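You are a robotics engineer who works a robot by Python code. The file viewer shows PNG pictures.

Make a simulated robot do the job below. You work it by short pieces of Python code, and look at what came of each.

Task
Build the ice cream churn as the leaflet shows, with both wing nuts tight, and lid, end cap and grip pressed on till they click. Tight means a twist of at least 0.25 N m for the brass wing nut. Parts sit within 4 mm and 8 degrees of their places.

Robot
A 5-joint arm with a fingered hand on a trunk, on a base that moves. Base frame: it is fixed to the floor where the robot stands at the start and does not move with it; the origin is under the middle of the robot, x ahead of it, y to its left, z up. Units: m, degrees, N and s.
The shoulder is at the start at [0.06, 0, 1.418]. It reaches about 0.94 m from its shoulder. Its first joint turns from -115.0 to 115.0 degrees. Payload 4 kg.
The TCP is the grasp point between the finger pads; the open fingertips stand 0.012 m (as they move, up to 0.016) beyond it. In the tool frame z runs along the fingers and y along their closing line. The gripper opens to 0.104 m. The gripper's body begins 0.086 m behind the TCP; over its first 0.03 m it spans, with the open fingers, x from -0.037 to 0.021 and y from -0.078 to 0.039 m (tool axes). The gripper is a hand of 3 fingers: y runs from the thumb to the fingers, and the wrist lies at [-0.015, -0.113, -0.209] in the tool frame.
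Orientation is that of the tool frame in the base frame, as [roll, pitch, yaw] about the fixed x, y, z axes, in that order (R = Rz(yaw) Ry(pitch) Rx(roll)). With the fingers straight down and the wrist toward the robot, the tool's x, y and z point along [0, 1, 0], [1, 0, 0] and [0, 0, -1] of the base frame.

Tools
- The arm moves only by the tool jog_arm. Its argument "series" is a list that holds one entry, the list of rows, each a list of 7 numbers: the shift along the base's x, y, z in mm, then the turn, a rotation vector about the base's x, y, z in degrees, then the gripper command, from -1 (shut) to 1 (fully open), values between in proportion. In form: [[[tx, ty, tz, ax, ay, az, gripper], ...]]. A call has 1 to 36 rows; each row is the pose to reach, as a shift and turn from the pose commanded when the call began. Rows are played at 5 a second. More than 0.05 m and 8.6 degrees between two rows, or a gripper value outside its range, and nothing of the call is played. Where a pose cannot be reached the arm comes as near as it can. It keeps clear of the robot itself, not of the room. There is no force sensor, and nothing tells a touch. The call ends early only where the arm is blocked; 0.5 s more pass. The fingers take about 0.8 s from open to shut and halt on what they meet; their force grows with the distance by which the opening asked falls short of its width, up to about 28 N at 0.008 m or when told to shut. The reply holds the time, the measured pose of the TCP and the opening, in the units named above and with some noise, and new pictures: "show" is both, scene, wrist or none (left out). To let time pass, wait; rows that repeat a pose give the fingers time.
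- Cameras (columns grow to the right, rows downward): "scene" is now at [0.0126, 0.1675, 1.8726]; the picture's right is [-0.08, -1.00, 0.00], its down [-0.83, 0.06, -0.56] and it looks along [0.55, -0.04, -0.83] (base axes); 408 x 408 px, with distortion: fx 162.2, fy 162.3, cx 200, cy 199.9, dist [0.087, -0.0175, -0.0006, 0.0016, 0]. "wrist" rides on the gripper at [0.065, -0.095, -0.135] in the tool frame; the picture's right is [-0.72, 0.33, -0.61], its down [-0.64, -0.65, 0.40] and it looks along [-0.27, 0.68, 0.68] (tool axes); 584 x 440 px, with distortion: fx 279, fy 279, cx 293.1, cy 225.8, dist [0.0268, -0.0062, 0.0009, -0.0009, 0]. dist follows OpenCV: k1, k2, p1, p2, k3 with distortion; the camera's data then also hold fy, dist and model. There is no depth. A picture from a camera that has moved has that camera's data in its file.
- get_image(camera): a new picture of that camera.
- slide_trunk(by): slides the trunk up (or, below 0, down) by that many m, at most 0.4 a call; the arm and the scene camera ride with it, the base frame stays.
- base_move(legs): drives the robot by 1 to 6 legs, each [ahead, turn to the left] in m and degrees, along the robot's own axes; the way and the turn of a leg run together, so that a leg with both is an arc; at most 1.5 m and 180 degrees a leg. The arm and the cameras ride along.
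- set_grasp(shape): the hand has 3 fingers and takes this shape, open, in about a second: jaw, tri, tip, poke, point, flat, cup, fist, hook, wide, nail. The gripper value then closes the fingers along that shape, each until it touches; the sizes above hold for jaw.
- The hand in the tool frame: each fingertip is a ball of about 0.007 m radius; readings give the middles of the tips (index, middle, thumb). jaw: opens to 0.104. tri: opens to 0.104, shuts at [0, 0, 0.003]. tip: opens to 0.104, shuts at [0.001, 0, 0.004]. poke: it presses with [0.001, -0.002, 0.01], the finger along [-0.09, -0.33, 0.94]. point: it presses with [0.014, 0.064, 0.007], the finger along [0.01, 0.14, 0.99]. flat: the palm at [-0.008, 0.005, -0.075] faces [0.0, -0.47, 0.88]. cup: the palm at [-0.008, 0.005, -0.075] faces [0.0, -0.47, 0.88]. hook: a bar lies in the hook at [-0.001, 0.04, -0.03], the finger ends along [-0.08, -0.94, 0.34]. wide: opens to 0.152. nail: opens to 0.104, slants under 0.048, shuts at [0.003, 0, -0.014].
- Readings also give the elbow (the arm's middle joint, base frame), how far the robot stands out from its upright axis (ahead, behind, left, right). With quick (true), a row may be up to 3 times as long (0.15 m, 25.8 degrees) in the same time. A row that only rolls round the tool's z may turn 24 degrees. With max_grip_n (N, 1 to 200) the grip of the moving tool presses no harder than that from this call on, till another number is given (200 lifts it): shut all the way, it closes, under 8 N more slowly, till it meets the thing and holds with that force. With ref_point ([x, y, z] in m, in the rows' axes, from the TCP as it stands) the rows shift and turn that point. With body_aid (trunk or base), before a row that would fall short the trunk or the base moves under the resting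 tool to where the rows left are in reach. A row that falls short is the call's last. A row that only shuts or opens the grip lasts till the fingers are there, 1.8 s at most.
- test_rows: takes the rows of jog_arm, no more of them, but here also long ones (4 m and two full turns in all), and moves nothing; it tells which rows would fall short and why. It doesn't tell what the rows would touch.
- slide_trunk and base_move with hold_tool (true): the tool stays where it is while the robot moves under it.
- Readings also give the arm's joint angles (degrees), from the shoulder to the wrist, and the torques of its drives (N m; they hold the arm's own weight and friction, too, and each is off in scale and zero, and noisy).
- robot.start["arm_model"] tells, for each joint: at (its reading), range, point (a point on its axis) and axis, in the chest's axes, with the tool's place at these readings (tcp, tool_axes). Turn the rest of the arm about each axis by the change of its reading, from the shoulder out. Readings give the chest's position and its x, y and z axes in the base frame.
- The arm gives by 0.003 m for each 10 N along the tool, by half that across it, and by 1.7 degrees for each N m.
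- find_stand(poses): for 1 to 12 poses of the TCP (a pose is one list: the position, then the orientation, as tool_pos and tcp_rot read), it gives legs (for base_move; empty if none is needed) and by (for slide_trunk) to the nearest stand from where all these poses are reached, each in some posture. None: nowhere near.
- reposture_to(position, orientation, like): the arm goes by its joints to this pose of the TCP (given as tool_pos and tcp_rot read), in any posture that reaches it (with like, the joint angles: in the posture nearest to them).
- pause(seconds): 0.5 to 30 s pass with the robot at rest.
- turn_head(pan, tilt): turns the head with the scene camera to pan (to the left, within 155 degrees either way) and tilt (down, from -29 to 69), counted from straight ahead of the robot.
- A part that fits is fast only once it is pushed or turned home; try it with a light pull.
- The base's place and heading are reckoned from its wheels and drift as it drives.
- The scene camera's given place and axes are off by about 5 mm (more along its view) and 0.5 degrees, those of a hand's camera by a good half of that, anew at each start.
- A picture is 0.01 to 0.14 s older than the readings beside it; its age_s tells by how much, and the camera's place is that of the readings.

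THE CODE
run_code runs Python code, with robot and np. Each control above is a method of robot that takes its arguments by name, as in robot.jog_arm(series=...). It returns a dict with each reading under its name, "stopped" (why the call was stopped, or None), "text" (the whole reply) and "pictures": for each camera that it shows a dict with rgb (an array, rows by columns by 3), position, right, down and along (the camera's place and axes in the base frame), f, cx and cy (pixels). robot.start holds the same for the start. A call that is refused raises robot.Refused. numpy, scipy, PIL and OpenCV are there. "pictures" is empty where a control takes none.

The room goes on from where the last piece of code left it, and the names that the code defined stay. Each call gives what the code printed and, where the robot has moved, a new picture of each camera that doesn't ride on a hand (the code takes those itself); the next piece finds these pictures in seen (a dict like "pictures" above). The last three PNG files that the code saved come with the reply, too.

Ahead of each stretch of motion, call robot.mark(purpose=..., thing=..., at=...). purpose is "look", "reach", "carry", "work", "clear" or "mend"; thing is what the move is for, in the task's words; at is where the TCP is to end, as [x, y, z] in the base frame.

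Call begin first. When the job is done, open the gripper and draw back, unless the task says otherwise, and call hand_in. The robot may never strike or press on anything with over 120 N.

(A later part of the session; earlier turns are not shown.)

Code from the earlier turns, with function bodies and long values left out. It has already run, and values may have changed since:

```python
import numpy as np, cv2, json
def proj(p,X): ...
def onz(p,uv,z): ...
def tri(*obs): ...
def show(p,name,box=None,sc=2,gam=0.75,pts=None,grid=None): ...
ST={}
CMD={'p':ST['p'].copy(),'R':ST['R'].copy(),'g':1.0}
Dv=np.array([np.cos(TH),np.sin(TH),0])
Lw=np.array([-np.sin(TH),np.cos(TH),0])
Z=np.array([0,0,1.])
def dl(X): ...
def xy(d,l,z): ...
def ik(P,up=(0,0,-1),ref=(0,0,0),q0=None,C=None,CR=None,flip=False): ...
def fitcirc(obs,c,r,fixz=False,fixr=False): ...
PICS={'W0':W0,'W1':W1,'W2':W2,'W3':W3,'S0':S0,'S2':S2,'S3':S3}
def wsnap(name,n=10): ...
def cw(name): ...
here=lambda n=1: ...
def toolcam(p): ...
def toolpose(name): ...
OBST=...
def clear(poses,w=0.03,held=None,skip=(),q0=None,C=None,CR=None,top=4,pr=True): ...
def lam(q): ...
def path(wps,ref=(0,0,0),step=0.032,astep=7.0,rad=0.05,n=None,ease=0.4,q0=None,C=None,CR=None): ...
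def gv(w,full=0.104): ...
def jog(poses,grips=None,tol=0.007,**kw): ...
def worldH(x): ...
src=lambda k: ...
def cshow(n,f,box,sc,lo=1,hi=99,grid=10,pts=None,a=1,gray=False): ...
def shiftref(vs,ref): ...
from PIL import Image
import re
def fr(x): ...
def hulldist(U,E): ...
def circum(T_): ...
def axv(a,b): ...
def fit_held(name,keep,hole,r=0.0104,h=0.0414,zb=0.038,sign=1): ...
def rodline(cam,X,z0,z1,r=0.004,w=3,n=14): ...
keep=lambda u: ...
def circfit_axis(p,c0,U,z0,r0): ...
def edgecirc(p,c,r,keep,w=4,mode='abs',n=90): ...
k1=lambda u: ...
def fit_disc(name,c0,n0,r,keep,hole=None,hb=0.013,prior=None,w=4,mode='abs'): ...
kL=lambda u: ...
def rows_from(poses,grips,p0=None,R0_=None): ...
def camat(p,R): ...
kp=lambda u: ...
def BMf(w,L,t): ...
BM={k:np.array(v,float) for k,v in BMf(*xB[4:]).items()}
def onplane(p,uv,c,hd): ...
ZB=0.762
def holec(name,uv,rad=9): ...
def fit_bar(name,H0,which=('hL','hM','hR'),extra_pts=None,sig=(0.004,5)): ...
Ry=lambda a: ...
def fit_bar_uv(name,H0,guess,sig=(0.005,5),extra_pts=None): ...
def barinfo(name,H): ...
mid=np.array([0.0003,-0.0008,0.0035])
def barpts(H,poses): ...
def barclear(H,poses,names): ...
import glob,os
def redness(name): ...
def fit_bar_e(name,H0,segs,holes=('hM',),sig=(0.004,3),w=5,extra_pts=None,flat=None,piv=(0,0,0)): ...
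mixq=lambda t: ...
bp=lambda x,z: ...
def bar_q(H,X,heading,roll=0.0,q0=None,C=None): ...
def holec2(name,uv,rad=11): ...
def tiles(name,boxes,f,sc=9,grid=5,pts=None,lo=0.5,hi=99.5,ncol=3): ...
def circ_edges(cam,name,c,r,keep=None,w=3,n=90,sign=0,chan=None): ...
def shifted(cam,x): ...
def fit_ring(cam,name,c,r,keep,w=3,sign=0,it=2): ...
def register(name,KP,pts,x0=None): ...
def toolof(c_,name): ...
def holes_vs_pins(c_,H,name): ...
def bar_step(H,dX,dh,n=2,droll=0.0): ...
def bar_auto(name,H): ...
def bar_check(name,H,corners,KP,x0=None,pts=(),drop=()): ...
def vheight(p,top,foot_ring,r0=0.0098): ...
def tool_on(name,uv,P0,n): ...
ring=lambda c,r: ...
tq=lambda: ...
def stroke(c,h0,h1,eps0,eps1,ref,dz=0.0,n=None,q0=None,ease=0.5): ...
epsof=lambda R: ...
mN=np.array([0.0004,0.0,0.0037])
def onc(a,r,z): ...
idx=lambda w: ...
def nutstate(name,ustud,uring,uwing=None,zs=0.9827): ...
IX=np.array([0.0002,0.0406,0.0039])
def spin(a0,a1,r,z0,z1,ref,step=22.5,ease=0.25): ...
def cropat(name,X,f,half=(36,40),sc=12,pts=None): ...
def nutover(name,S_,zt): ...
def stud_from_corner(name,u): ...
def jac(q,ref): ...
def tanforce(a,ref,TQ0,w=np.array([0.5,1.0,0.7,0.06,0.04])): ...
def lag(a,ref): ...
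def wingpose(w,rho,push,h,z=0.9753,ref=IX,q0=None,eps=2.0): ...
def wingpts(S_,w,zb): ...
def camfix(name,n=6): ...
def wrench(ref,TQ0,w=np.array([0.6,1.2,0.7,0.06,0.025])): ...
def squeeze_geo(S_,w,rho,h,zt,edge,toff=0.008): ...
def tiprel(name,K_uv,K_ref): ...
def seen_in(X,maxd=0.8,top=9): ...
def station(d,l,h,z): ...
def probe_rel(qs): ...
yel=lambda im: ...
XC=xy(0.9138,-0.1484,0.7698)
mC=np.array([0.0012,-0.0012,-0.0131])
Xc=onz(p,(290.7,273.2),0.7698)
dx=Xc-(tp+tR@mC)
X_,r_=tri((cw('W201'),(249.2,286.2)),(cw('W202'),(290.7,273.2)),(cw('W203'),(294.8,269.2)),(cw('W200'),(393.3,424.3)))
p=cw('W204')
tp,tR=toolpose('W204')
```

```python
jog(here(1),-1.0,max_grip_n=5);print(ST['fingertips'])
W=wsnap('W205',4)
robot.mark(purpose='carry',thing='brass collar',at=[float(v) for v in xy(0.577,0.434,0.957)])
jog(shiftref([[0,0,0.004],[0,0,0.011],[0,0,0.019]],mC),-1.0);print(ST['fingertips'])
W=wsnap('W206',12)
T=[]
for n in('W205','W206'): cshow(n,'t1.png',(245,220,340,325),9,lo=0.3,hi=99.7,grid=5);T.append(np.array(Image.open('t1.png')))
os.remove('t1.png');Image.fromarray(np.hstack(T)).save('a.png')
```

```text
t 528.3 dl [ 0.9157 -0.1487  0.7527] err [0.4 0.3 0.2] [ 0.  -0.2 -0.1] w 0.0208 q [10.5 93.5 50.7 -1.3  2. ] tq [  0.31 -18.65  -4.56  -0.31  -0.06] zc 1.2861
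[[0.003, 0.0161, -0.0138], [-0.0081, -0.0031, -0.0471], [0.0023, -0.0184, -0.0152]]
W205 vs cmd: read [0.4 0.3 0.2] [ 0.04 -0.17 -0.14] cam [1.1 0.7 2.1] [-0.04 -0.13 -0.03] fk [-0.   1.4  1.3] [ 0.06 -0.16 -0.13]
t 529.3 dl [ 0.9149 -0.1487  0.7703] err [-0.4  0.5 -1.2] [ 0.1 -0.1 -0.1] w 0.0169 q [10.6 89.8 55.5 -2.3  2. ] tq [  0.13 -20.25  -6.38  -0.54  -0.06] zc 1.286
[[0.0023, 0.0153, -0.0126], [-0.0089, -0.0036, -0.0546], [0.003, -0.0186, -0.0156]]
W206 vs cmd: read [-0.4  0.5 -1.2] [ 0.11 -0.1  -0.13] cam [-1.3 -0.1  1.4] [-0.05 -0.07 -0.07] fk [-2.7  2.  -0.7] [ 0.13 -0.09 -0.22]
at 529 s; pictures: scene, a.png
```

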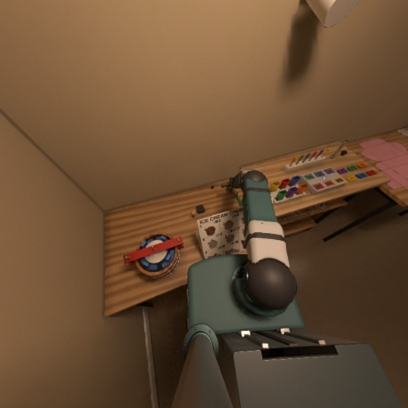

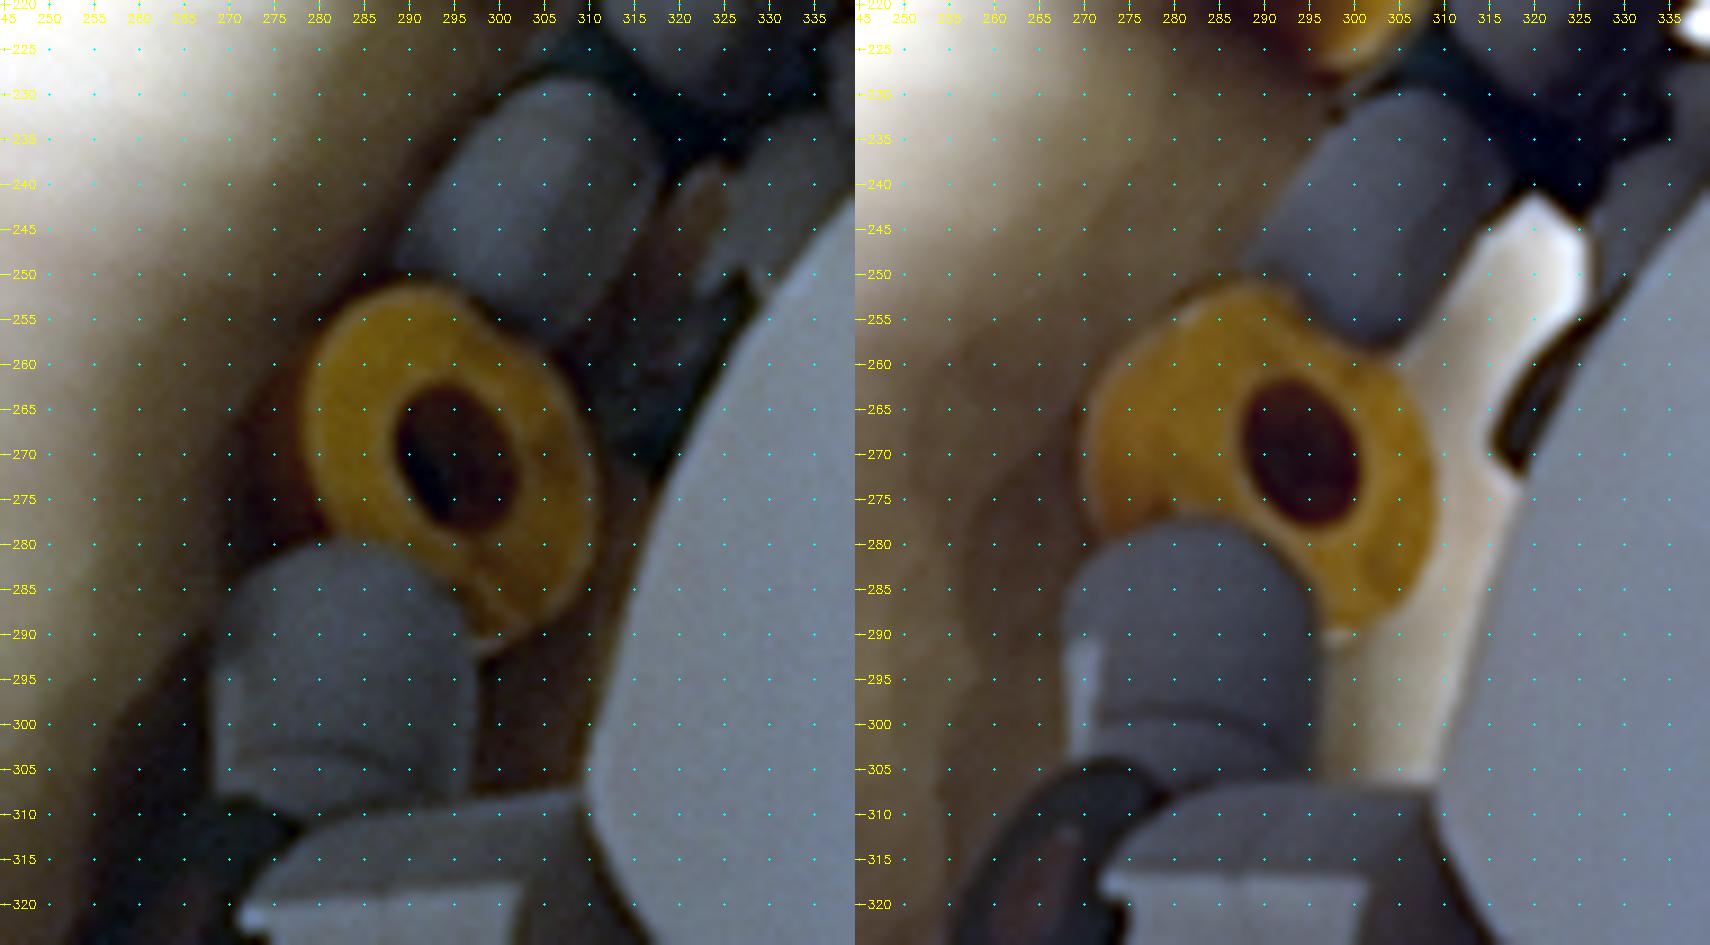

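```python
tp,tR=toolpose('W204');aC=tR.T@Z;ct=tool_on('W206',(294.2,269.8),np.array([0.001,-0.001,-0.0145]),aC);cb=ct-aC*0.008;print(ct,aC)
SH=xy(0.577,0.4345,0.994)
qh,e=ik(SH+[0,0,0.022],aC,cb,q0=[-60,26,140,-23,0]);print(qh,e)
c=CMD['p']+CMD['R']@cb
P=path([c+[0,0,0.07]+0.01*Lw,(xy(0.85,0.14,0.99),None,None),(xy(0.68,0.39,1.05),lam(qh),qh[4]),(SH+[0,0,0.032],lam(qh),qh[4]),(SH+[0,0,0.022],lam(qh),qh[4])],ref=cb,rad=0.12,step=0.036,ease=0.7);print(len(P));clear(P,0.02,skip=('table',))
jog(P,-1.0);print(ST['fingertips'])
W=wsnap('W207',12)
show(PICS['W207'],'w.png',sc=2,gam=0.7,pts=proj(cw('W207'),SH))
cshow('W207','a.png',(215,235,325,330),11,lo=0.3,hi=99.7,grid=5)
```

```text
[ 0.001  -0.0008 -0.0145] [ 0.0195  0.0027 -0.9998]
[-58.5025  30.576  138.5492 -26.2905   1.8516] 1.2061923785287824e-13
23
clear: [('shaft', 22, 22, [0.0, -0.023, -0.01]), ('bridge', 49, 22, [0.001, 0.024, -0.01]), ('wall', 60, 1, [0.003, 0.037, -0.035]), ('lid', 69, 22, [0.001, 0.024, -0.01])]
t 535.0 dl [0.5765 0.4359 1.0083] err [-1.2  1.8 -1.2] [0.1 0.2 0.2] w 0.0163 q [-58.9  30.6 138.6 -26.4   2.2] tq [  0.15 -11.66  -3.08  -0.65  -0.05] zc 1.2861
[[0.0023, 0.0153, -0.0126], [-0.0098, -0.0031, -0.057], [0.002, -0.0171, -0.0148]]
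W207 vs cmd: read [-1.2  1.8 -1.2] [0.09 0.22 0.17] cam [-0.4  1.1 -0.8] [0.14 0.07 0.22] fk [-1.7  2.8 -0.1] [0.19 0.08 0.12]
at 535 s; pictures: scene, w.png, a.png
```

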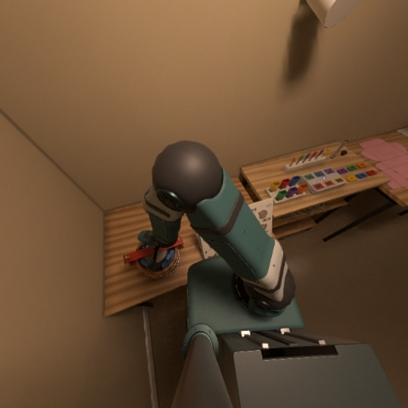

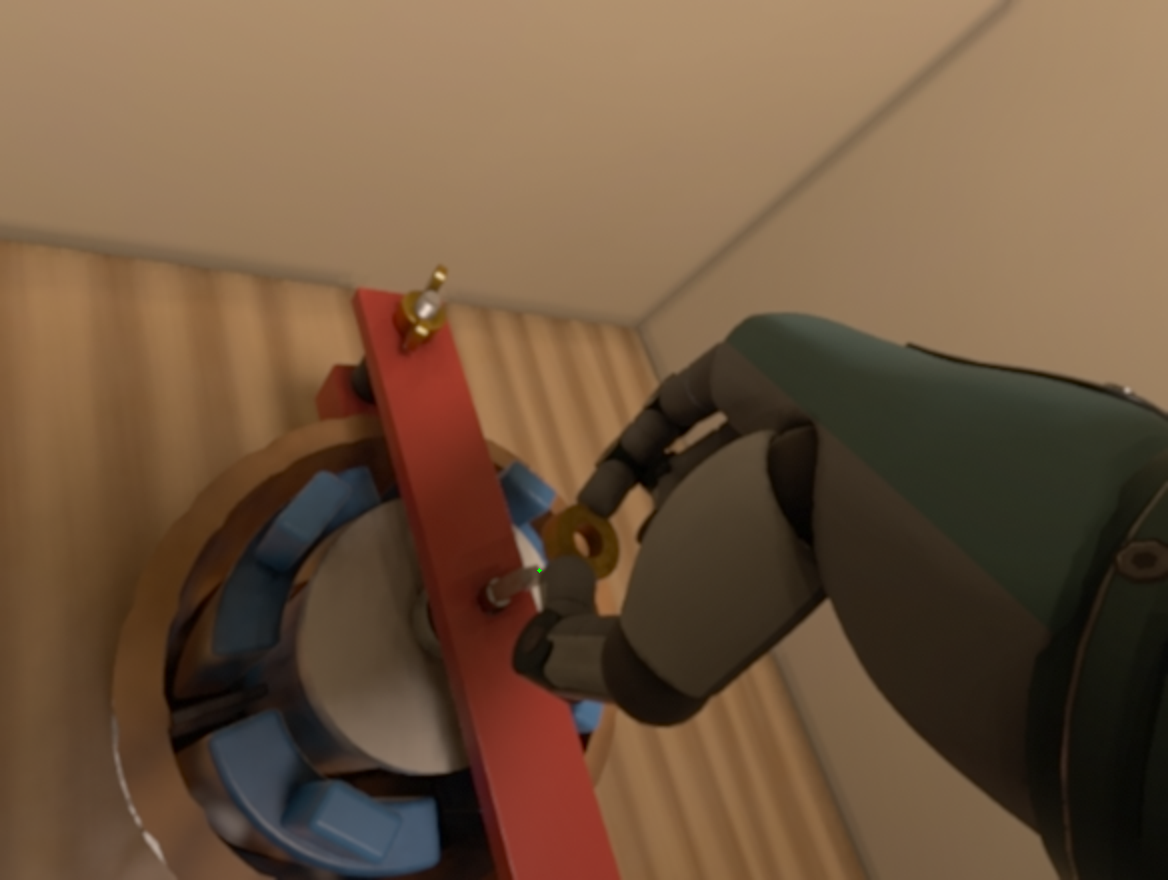

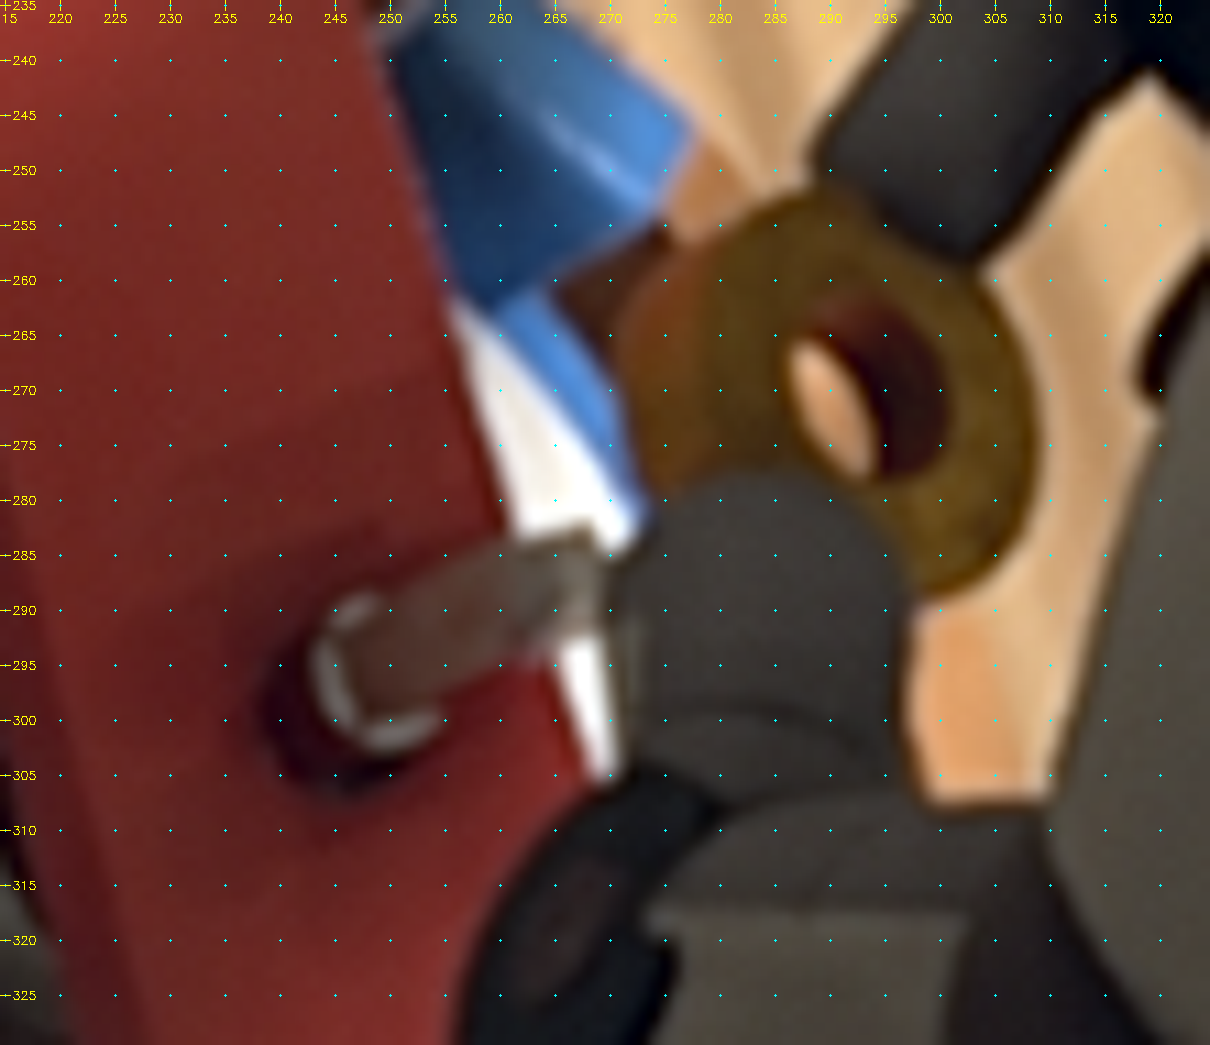

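```python
tiles('W207',[(170,128,230,188),(235,275,280,312)],'a.png',sc=12,ncol=2)
p=cw('W207');tp,tR=toolpose('W207')
ct=tool_on('W207',(293.6,269.8),np.array([0.001,-0.001,-0.0145]),aC);cb=ct-aC*0.008;print(ct)
for dz in(-0.001,0,0.001):
    A=onz(p,(214.7,150.7),0.9827+dz);B=onz(p,(249.3,295.3),0.9697+dz);T_=onz(p,(268,287.3),0.994+dz);print(dz,'studL',dl(A).round(4),'shoulder',dl(B).round(4),'top',dl(T_).round(4),'dist',np.linalg.norm((A-B)[:2]).round(4))
off,lat=rodline(p,B,0.974,0.988,r=0.004);print(off,dl(lat));print('collar base',dl(tp+tR@cb))
```

```text
[ 0.0014 -0.0011 -0.0145]
-0.001 studL [0.5747 0.5507 0.9817] shoulder [0.576  0.434  0.9687] top [0.5763 0.4331 0.993 ] dist 0.1167
0 studL [0.5741 0.5498 0.9827] shoulder [0.5754 0.4339 0.9697] top [0.5755 0.433  0.994 ] dist 0.116
0.001 studL [0.5734 0.549  0.9837] shoulder [0.5748 0.4338 0.9707] top [0.5748 0.4329 0.995 ] dist 0.1153
rod offs [-0.2 -0.4  0.5  0.4  0.4  0.4  0.4  0.4  0.4  0.4 -0.2  0.5  0.6  0.6] w 7.0
0.00042499999999995493 [-0.1722  0.9851 -0.    ]
collar base [0.5759 0.4356 1.0152]
at 535 s; pictures: a.png
```

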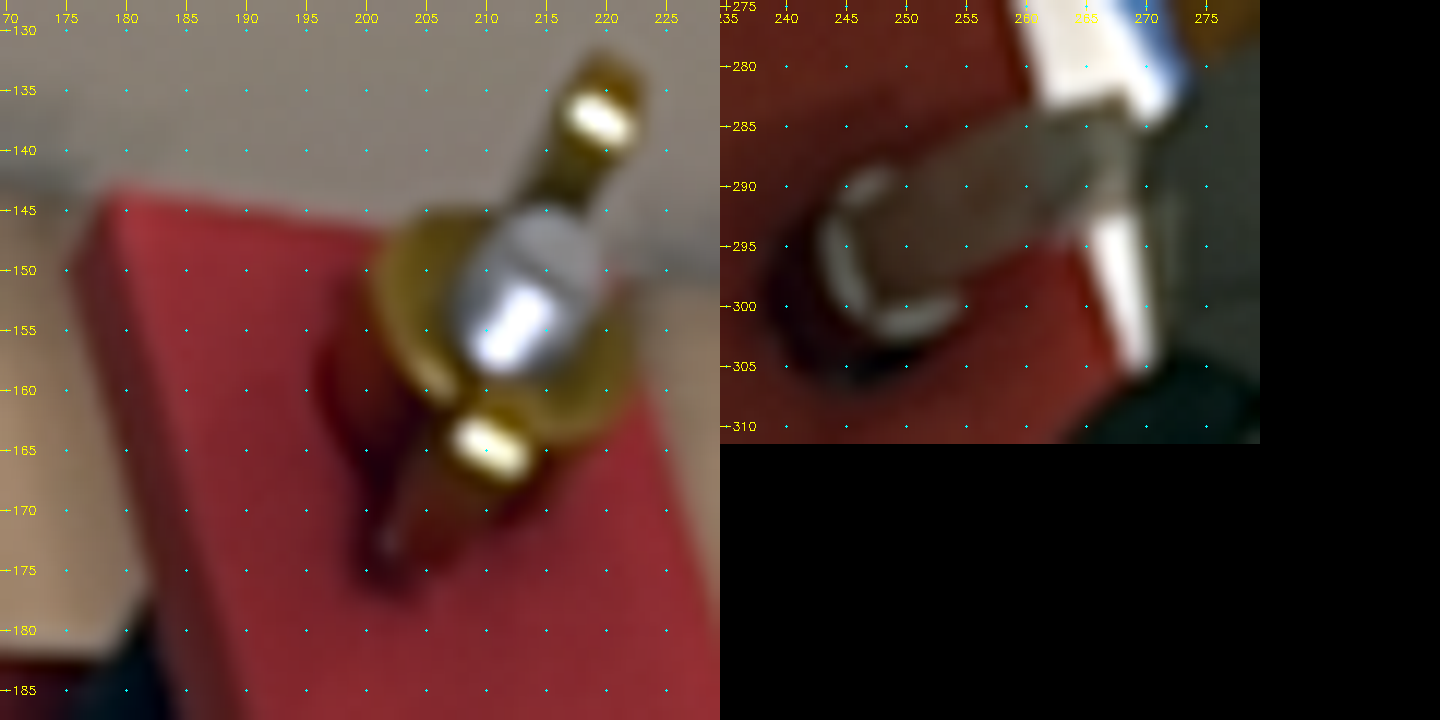

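```python
for dz in(-0.003,-0.002,-0.001,0):
    A=onz(p,(215.3,148.3),0.9827+dz);B=onz(p,(249.3,295.3),0.9697+dz);K=onz(p,(179.2,143),0.9627+dz);print(dz,'studL',dl(A).round(4),'shoulder',dl(B).round(4),'dist',np.linalg.norm((A-B)[:2]).round(4),'corner',((dl(K)-dl(A))*1e3).round(1))
v=dl(onz(p,(219.5,137.3),0.981))-dl(onz(p,(210.3,165),0.981));print('wing',np.degrees(np.arctan2(v[1],v[0])))
Hw=worldH([0.575,0.4325,90.3,0.9627]);H0=(tR.T@Hw[0],tR.T@(Hw[1]-tp))
BM['SL']=np.array([0.1197,0.0,0.020]);BM['Sh']=np.array([0.0003,0.0005,0.007])
Hb=fit_bar_e('W207',H0,[(-0.0188,0,0.035,0.10),(-0.0188,0,-0.075,-0.055),(0.0188,-0.0095,-0.07,0.075)],holes=(),extra_pts=dict(nL=(179.2,143),SL=(215.3,148.3)),flat=0.2,sig=(0.004,2));barinfo('W207',Hb)
BM.pop('SL');BM.pop('Sh')
show(PICS['W207'],'w.png',(150,120,330,440),sc=3.5,gam=0.7,pts=np.vstack([fit_bar_e.U,proj(toolcam(PICS['W207']),np.array(list(BM.values()))@Hb[0].T+Hb[1])]))
```

```text
-0.003 studL [0.5773 0.5548 0.9797] shoulder [0.5773 0.4342 0.9667] dist 0.1206 corner [-19.1  16.8 -20. ]
-0.002 studL [0.5766 0.554  0.9807] shoulder [0.5767 0.4341 0.9677] dist 0.1199 corner [-18.9  16.8 -20. ]
-0.001 studL [0.5759 0.5532 0.9817] shoulder [0.576  0.434  0.9687] dist 0.1192 corner [-18.7  16.8 -20. ]
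0 studL [0.5753 0.5523 0.9827] shoulder [0.5754 0.4339 0.9697] dist 0.1185 corner [-18.6  16.8 -20. ]
wing 61.11078589434594
fit [-0.8 -3.3 -3.8] [ 0.1 -0.2  0.3] sd [0.3 1.  1. ] [0.2 0.2 0.1] rms 1.25
fit [-0.6 -2.9 -3.3] [ 0.1 -0.1  0.3] sd [0.3 1.  1. ] [0.2 0.2 0.1] rms 1.12
edge res 0.97 42
tips in bar frame [[17.2, -14.0, 55.5], [-5.1, 9.6, 57.5]] phi_rel 1.2 yaw 42.69
[[0.5734, 0.55, 0.9656], [0.5733, 0.43, 0.9659], [0.5733, 0.31, 0.9663]] heading 89.96
at 535 s; pictures: w.png
```

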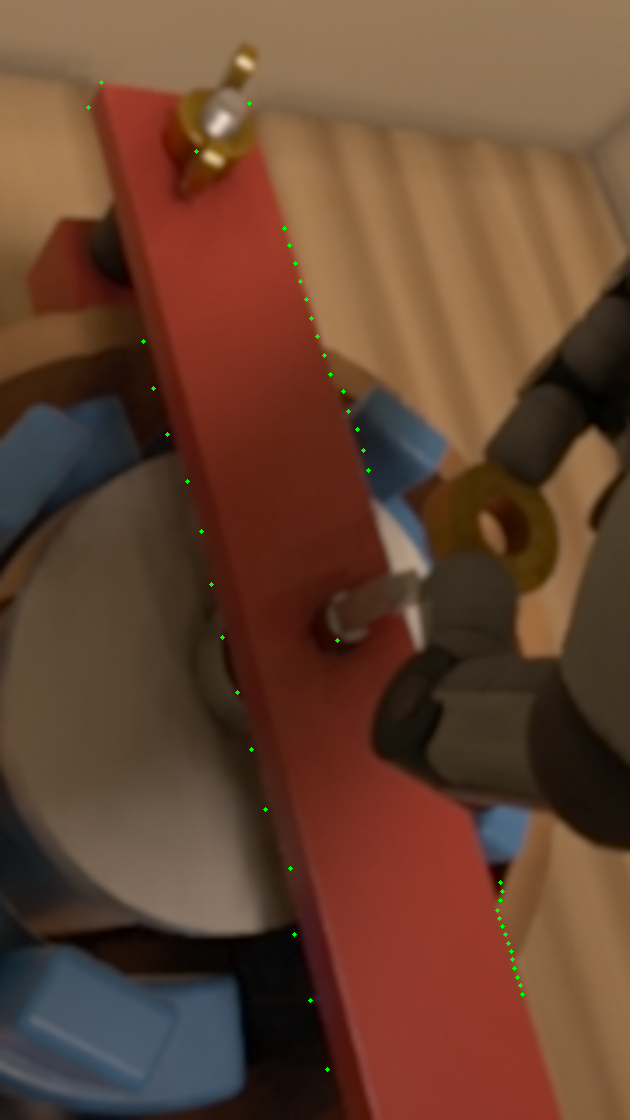

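```python
dx=-0.0014*Lw-0.0001*Dv
jog(shiftref([dx*0.6+[0,0,-0.004],dx+[0,0,-0.011],dx+[0,0,-0.017],dx+[0,0,-0.0195]],cb),-1.0);print(ST['fingertips'])
W=wsnap('W208',12)
tiles('W208',[(195,118,255,178),(245,245,320,315)],'a.png',sc=12,ncol=2)
```

```text
t 536.3 dl [0.5763 0.4342 0.9908] err [-1.4  1.5  0.8] [0.1 0.1 0.2] w 0.0163 q [-58.8  34.3 138.  -29.4   2.1] tq [  0.37 -11.58  -3.19  -0.62  -0.06] zc 1.2861
[[0.0023, 0.0153, -0.0126], [-0.0098, -0.0031, -0.057], [0.002, -0.0171, -0.0148]]
W208 vs cmd: read [-1.4  1.5  0.8] [0.14 0.14 0.2 ] cam [-0.6  1.6  1.1] [ 0.1  -0.05  0.3 ] fk [-2.4  2.6  0.4] [0.1  0.14 0.23]
at 536 s; pictures: scene, a.png
```

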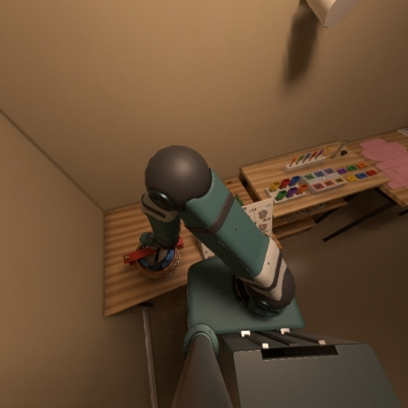

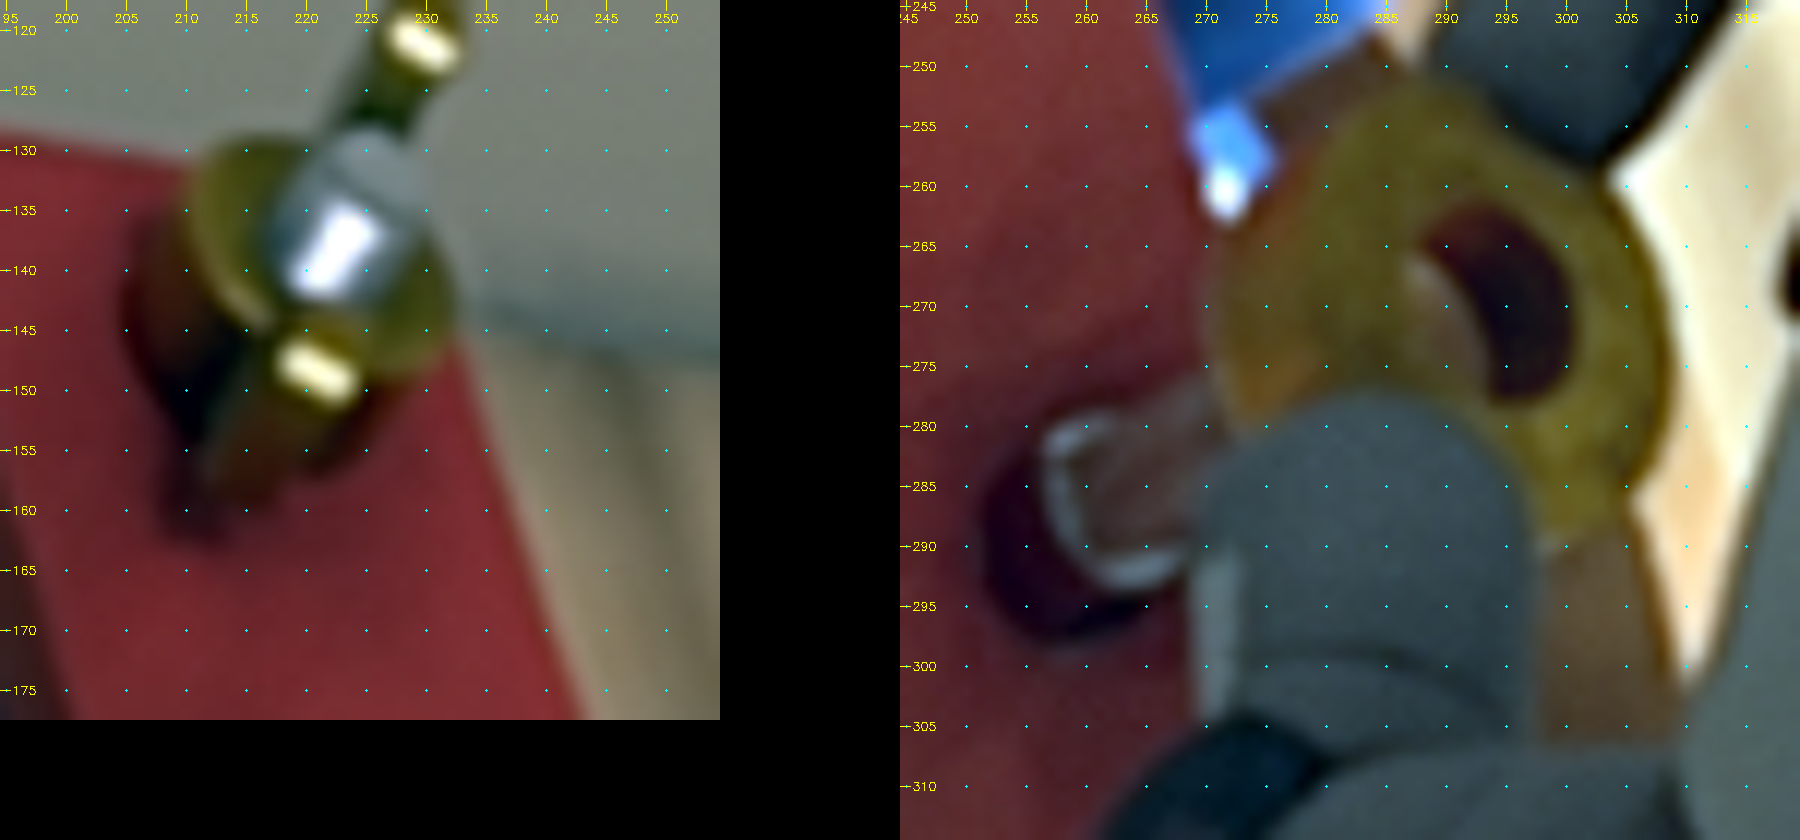

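```python
p=cw('W208');tp,tR=toolpose('W208')
for dz in(-0.001,0,0.001):
    A=onz(p,(225.7,131.7),0.9827+dz);B=onz(p,(262.7,286),0.9697+dz);print(dz,dl(B).round(4),np.linalg.norm((A-B)[:2]).round(4),'collar-shaft',((dl(tp+tR@cb)-dl(B))*1e3).round(1))
off,lat=rodline(p,B,0.972,0.977,r=0.004)
```

```text
-0.001 [0.5769 0.4348 0.9687] 0.1203 collar-shaft [-1.4 -0.2 28.9]
0 [0.5762 0.4346 0.9697] 0.1195 collar-shaft [-0.7 -0.  27.9]
0.001 [0.5755 0.4345 0.9707] 0.1187 collar-shaft [-0.   0.1 26.9]
rod offs [-0.1 -0.1 -0.1 -0.9 -0.8 -0.8 -0.7 -0.7 -0.8 -0.8 -0.8 -0.8 -0.8 -0.7] w 9.8
at 536 s; pictures: none, as the robot has not moved
```

View /workdir/runs/start0/leaf.png

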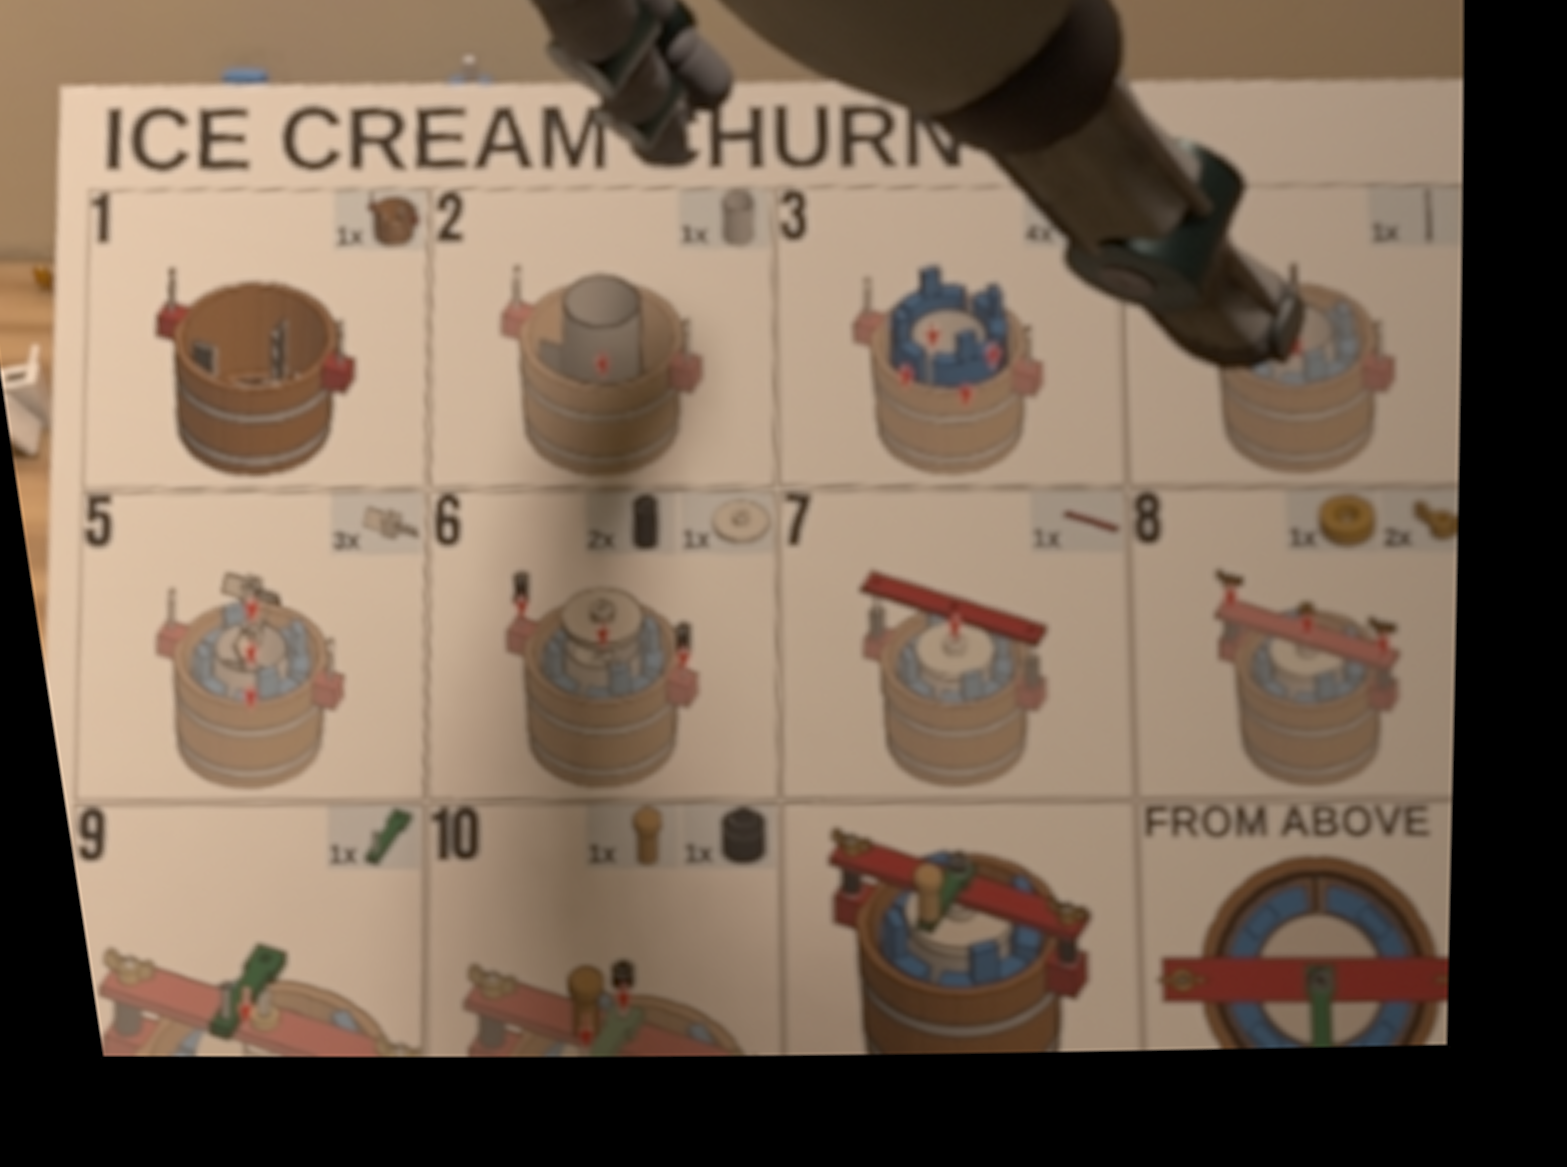

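```python
import inspect
print(cb,ct,aC,mC,mid,mN,IX,Dv,Lw,Z)
print(dl(CMD['p']+CMD['R']@cb))
show(PICS['W208'],'a.png') if False else None
Image.fromarray(PICS['W208']['rgb'].astype(np.uint8)).resize((1168,880),Image.LANCZOS).save('a.png')
```

```text
[ 0.0013 -0.0011 -0.0065] [ 0.0014 -0.0011 -0.0145] [ 0.0195  0.0027 -0.9998] [ 0.0012 -0.0012 -0.0131] [ 0.0003 -0.0008  0.0035] [0.0004 0.     0.0037] [0.0002 0.0406 0.0039] [ 0.9681 -0.2504  0.    ] [0.2504 0.9681 0.    ] [0. 0. 1.]
[0.5764 0.4332 0.9965]
at 536 s; pictures: a.png
```

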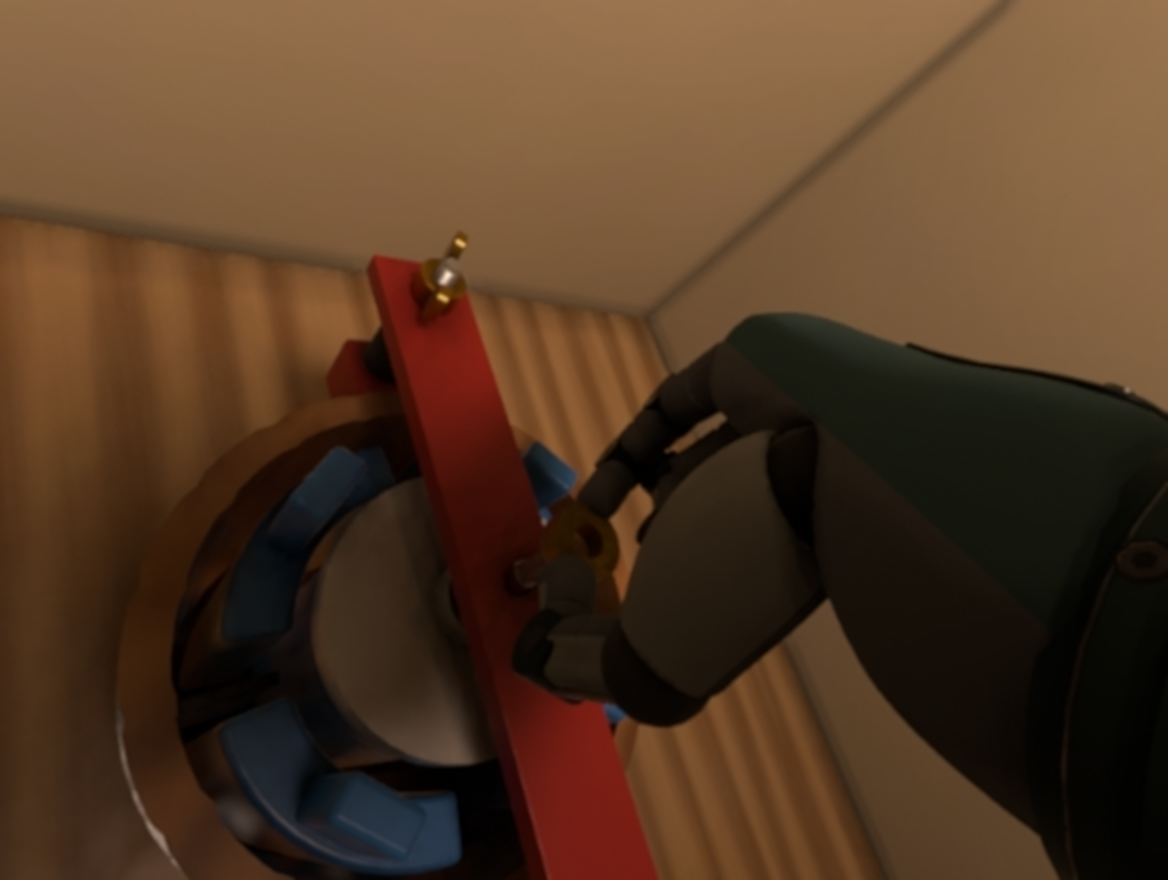

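```python
print(tq())
r=jog(shiftref([xy(0.0004,0,-0.003),xy(0.0004,0,-0.007),xy(0.0004,0,-0.011)],cb))
W=wsnap('W209')
print(tq(),np.array(ST['fingertips']))
cropat('W209',CMD['p']+CMD['R']@cb,'a.png',half=(45,45),sc=10);
```

```text
[  0.37 -11.58  -3.19  -0.62  -0.06]
t 537.4 dl [0.5765 0.4341 0.9781] err [-1.7  1.4 -0.9] [0.1 0.  0.2] w 0.0163 q [-58.8  36.7 137.1 -31.    2.1] tq [  0.06 -12.25  -3.15  -0.66  -0.04] zc 1.2861
W209 vs cmd: read [-1.7  1.4 -0.9] [0.1  0.   0.24] cam [-0.3  1.8  0.8] [ 0.11 -0.08  0.31] fk [-1.2  3.5 -0. ] [0.15 0.05 0.27]
[  0.06 -12.25  -3.15  -0.66  -0.04] [[ 0.0023  0.0153 -0.0126]
 [-0.0098 -0.0031 -0.057 ]
 [ 0.002  -0.0171 -0.0148]]
at 537 s; pictures: scene, a.png
```

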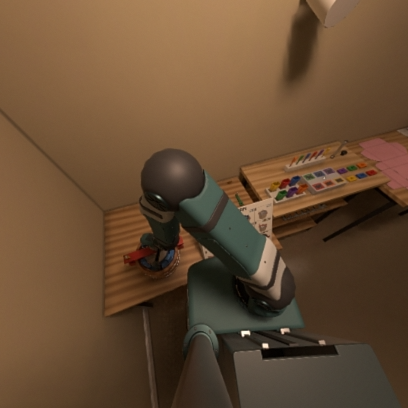

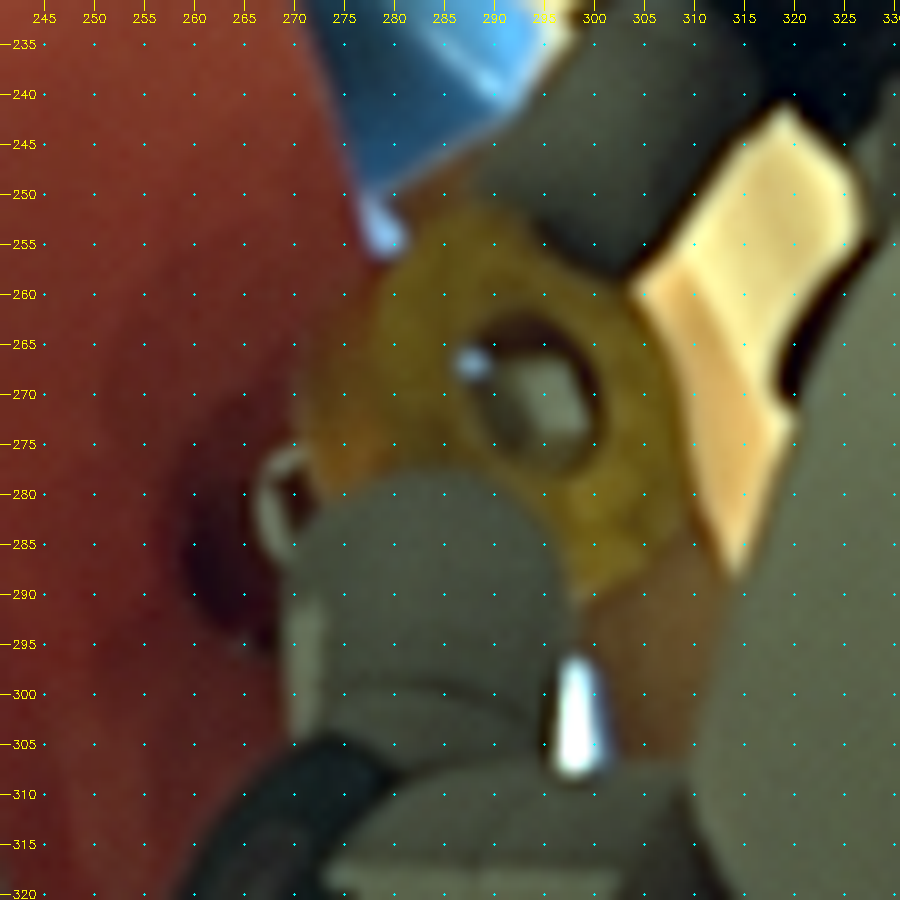

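```python
r=jog(shiftref([xy(0,0,-0.007),xy(0,0,-0.013),xy(0,0,-0.017),xy(0,0,-0.0205)],cb))
W=wsnap('W210')
print(tq(),np.array(ST['fingertips']),dl(CMD['p']+CMD['R']@cb))
cropat('W210',CMD['p']+CMD['R']@cb,'a.png',half=(45,45),sc=10);
```

```text
t 538.5 dl [0.5775 0.4326 0.9583] err [-1.1 -0.3 -0.2] [0.1 0.  0.2] w 0.0163 q [-58.7  40.7 136.  -33.8   2. ] tq [  0.32 -12.8   -2.49  -0.65  -0.05] zc 1.2861
W210 vs cmd: read [-1.1 -0.3 -0.2] [0.1  0.   0.24] cam [-0.3  0.6  0.1] [0.03 0.07 0.37] fk [-1.8  2.3 -0. ] [0.04 0.11 0.25]
[  0.32 -12.8   -2.49  -0.65  -0.05] [[ 0.0023  0.0153 -0.0126]
 [-0.0098 -0.0031 -0.057 ]
 [ 0.002  -0.0171 -0.0148]] [0.5768 0.4332 0.965 ]
at 539 s; pictures: scene, a.png
```

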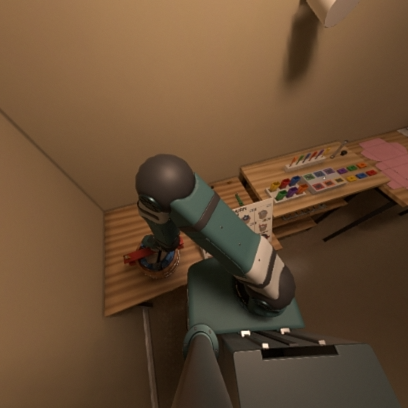

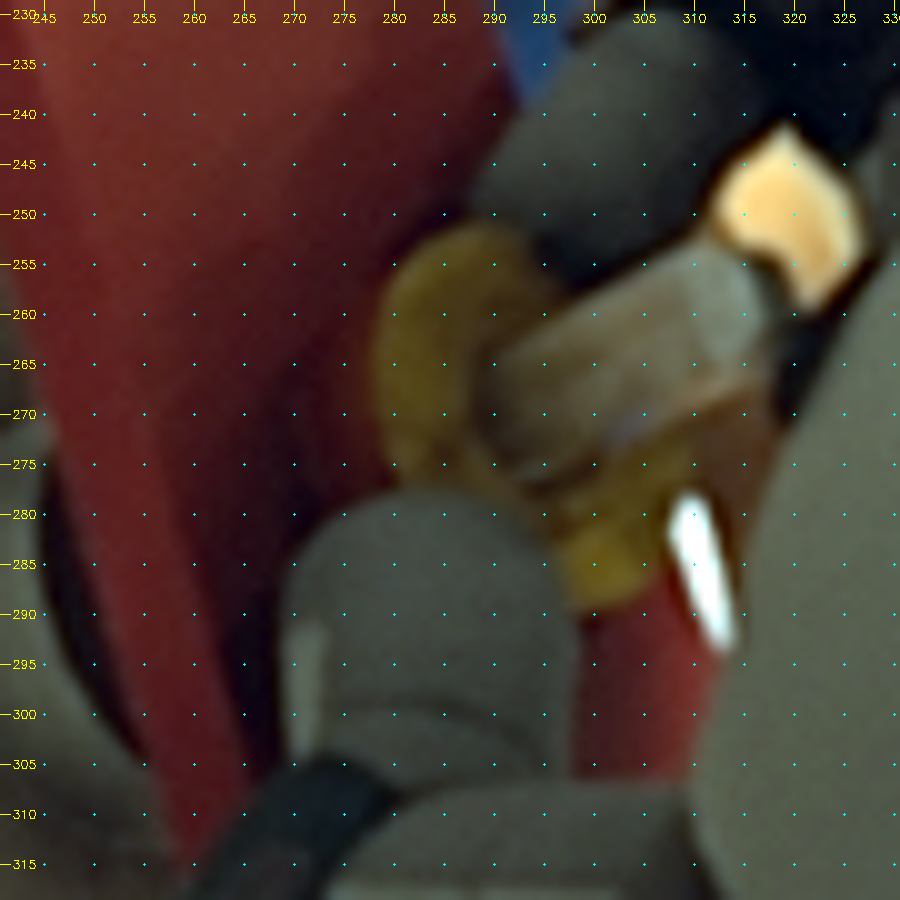

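```python
r=jog(shiftref([xy(0,0,-0.0025)],cb))
print(tq())
robot.mark(purpose='clear',thing='brass collar',at=(CMD['p']+[0,0,0.06]).tolist())
r=jog(here(1),gv(0.036))
print(np.array(ST['fingertips']))
W=wsnap('W211')
cropat('W211',CMD['p']+CMD['R']@cb,'a.png',half=(45,45),sc=10);
print(list(OBST))
```

```text
t 539.0 dl [0.5771 0.4328 0.9568] err [-1.4  0.   0.8] [0.1 0.  0.2] w 0.0165 q [-58.7  41.1 136.  -34.2   2. ] tq [  0.49 -12.93  -1.87  -0.51  -0.07] zc 1.2861
[  0.49 -12.93  -1.87  -0.51  -0.07]
t 540.3 dl [0.5771 0.4328 0.9564] err [-1.4  0.   0.4] [0.1 0.  0.2] w 0.0365 q [-58.7  41.2 135.9 -34.2   2. ] tq [  0.3  -12.53  -2.46  -0.57  -0.05] zc 1.2861
[[ 0.0013  0.0252 -0.0138]
 [-0.0091 -0.0034 -0.0482]
 [ 0.0018 -0.0263 -0.0151]]
W211 vs cmd: read [-1.4  0.   0.4] [0.1  0.   0.24] cam [-0.4  0.2 -0.5] [0.03 0.05 0.25] fk [-2.2  2.1 -0.1] [0.04 0.11 0.25]
['table', 'wall', 'leaflet', 'leafribs', 'bucket', 'can', 'studL', 'studR', 'lugs', 'block', 'grip', 'cabinet', 'pack3', 'pack1', 'pack2', 'pack4', 'shaft', 'spacerL', 'lid', 'spacerR', 'bridge', 'nutL']
at 540 s; pictures: scene, a.png
```

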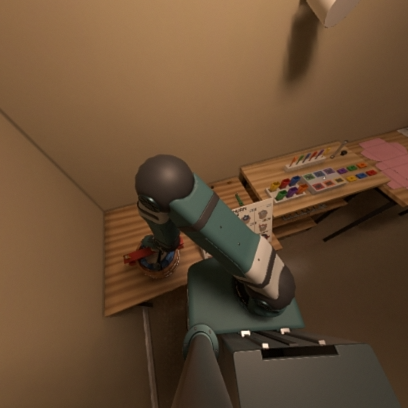

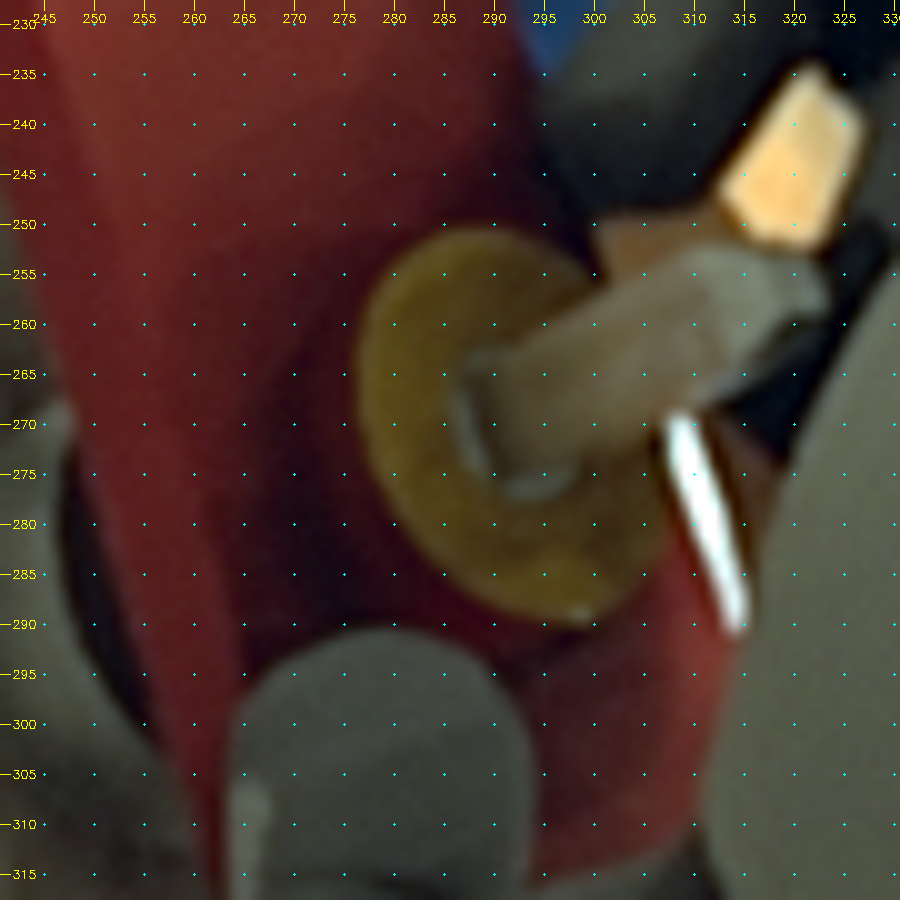

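```python
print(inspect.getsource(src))
import linecache
ks=[k for k in linecache.cache if 'code' in k and len(k)<30]
print(len(ks),ks[-5:])
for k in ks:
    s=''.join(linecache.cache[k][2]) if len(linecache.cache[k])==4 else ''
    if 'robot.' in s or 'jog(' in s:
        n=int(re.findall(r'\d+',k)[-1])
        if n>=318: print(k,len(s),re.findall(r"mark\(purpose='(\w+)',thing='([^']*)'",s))
```

```text
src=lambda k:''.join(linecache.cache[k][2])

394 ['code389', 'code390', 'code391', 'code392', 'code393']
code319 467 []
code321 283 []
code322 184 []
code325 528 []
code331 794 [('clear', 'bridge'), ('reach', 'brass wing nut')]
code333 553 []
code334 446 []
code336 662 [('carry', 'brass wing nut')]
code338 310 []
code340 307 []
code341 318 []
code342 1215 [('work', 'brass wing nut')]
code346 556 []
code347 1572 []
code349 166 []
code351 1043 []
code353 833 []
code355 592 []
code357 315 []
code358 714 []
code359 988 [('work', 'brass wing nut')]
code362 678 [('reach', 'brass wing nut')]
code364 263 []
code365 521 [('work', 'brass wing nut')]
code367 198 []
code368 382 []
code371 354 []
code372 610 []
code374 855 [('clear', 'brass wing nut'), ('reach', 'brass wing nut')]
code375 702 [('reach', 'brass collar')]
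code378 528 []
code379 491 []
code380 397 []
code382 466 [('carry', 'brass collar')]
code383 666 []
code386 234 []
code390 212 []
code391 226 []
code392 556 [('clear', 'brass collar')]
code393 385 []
at 540 s; pictures: none, as the robot has not moved
```

```python
show(PICS['W201'],'w.png',sc=2,gam=0.7,pts=proj(cw('W201'),np.array([xy(d_,l_,ZB) for d_ in(1.0,1.02,1.04) for l_ in np.arange(-0.25,0.1,0.03)])))
show(PICS['W206'],'b.png',sc=2,gam=0.7)
```

```text
at 540 s; pictures: w.png, b.png
```

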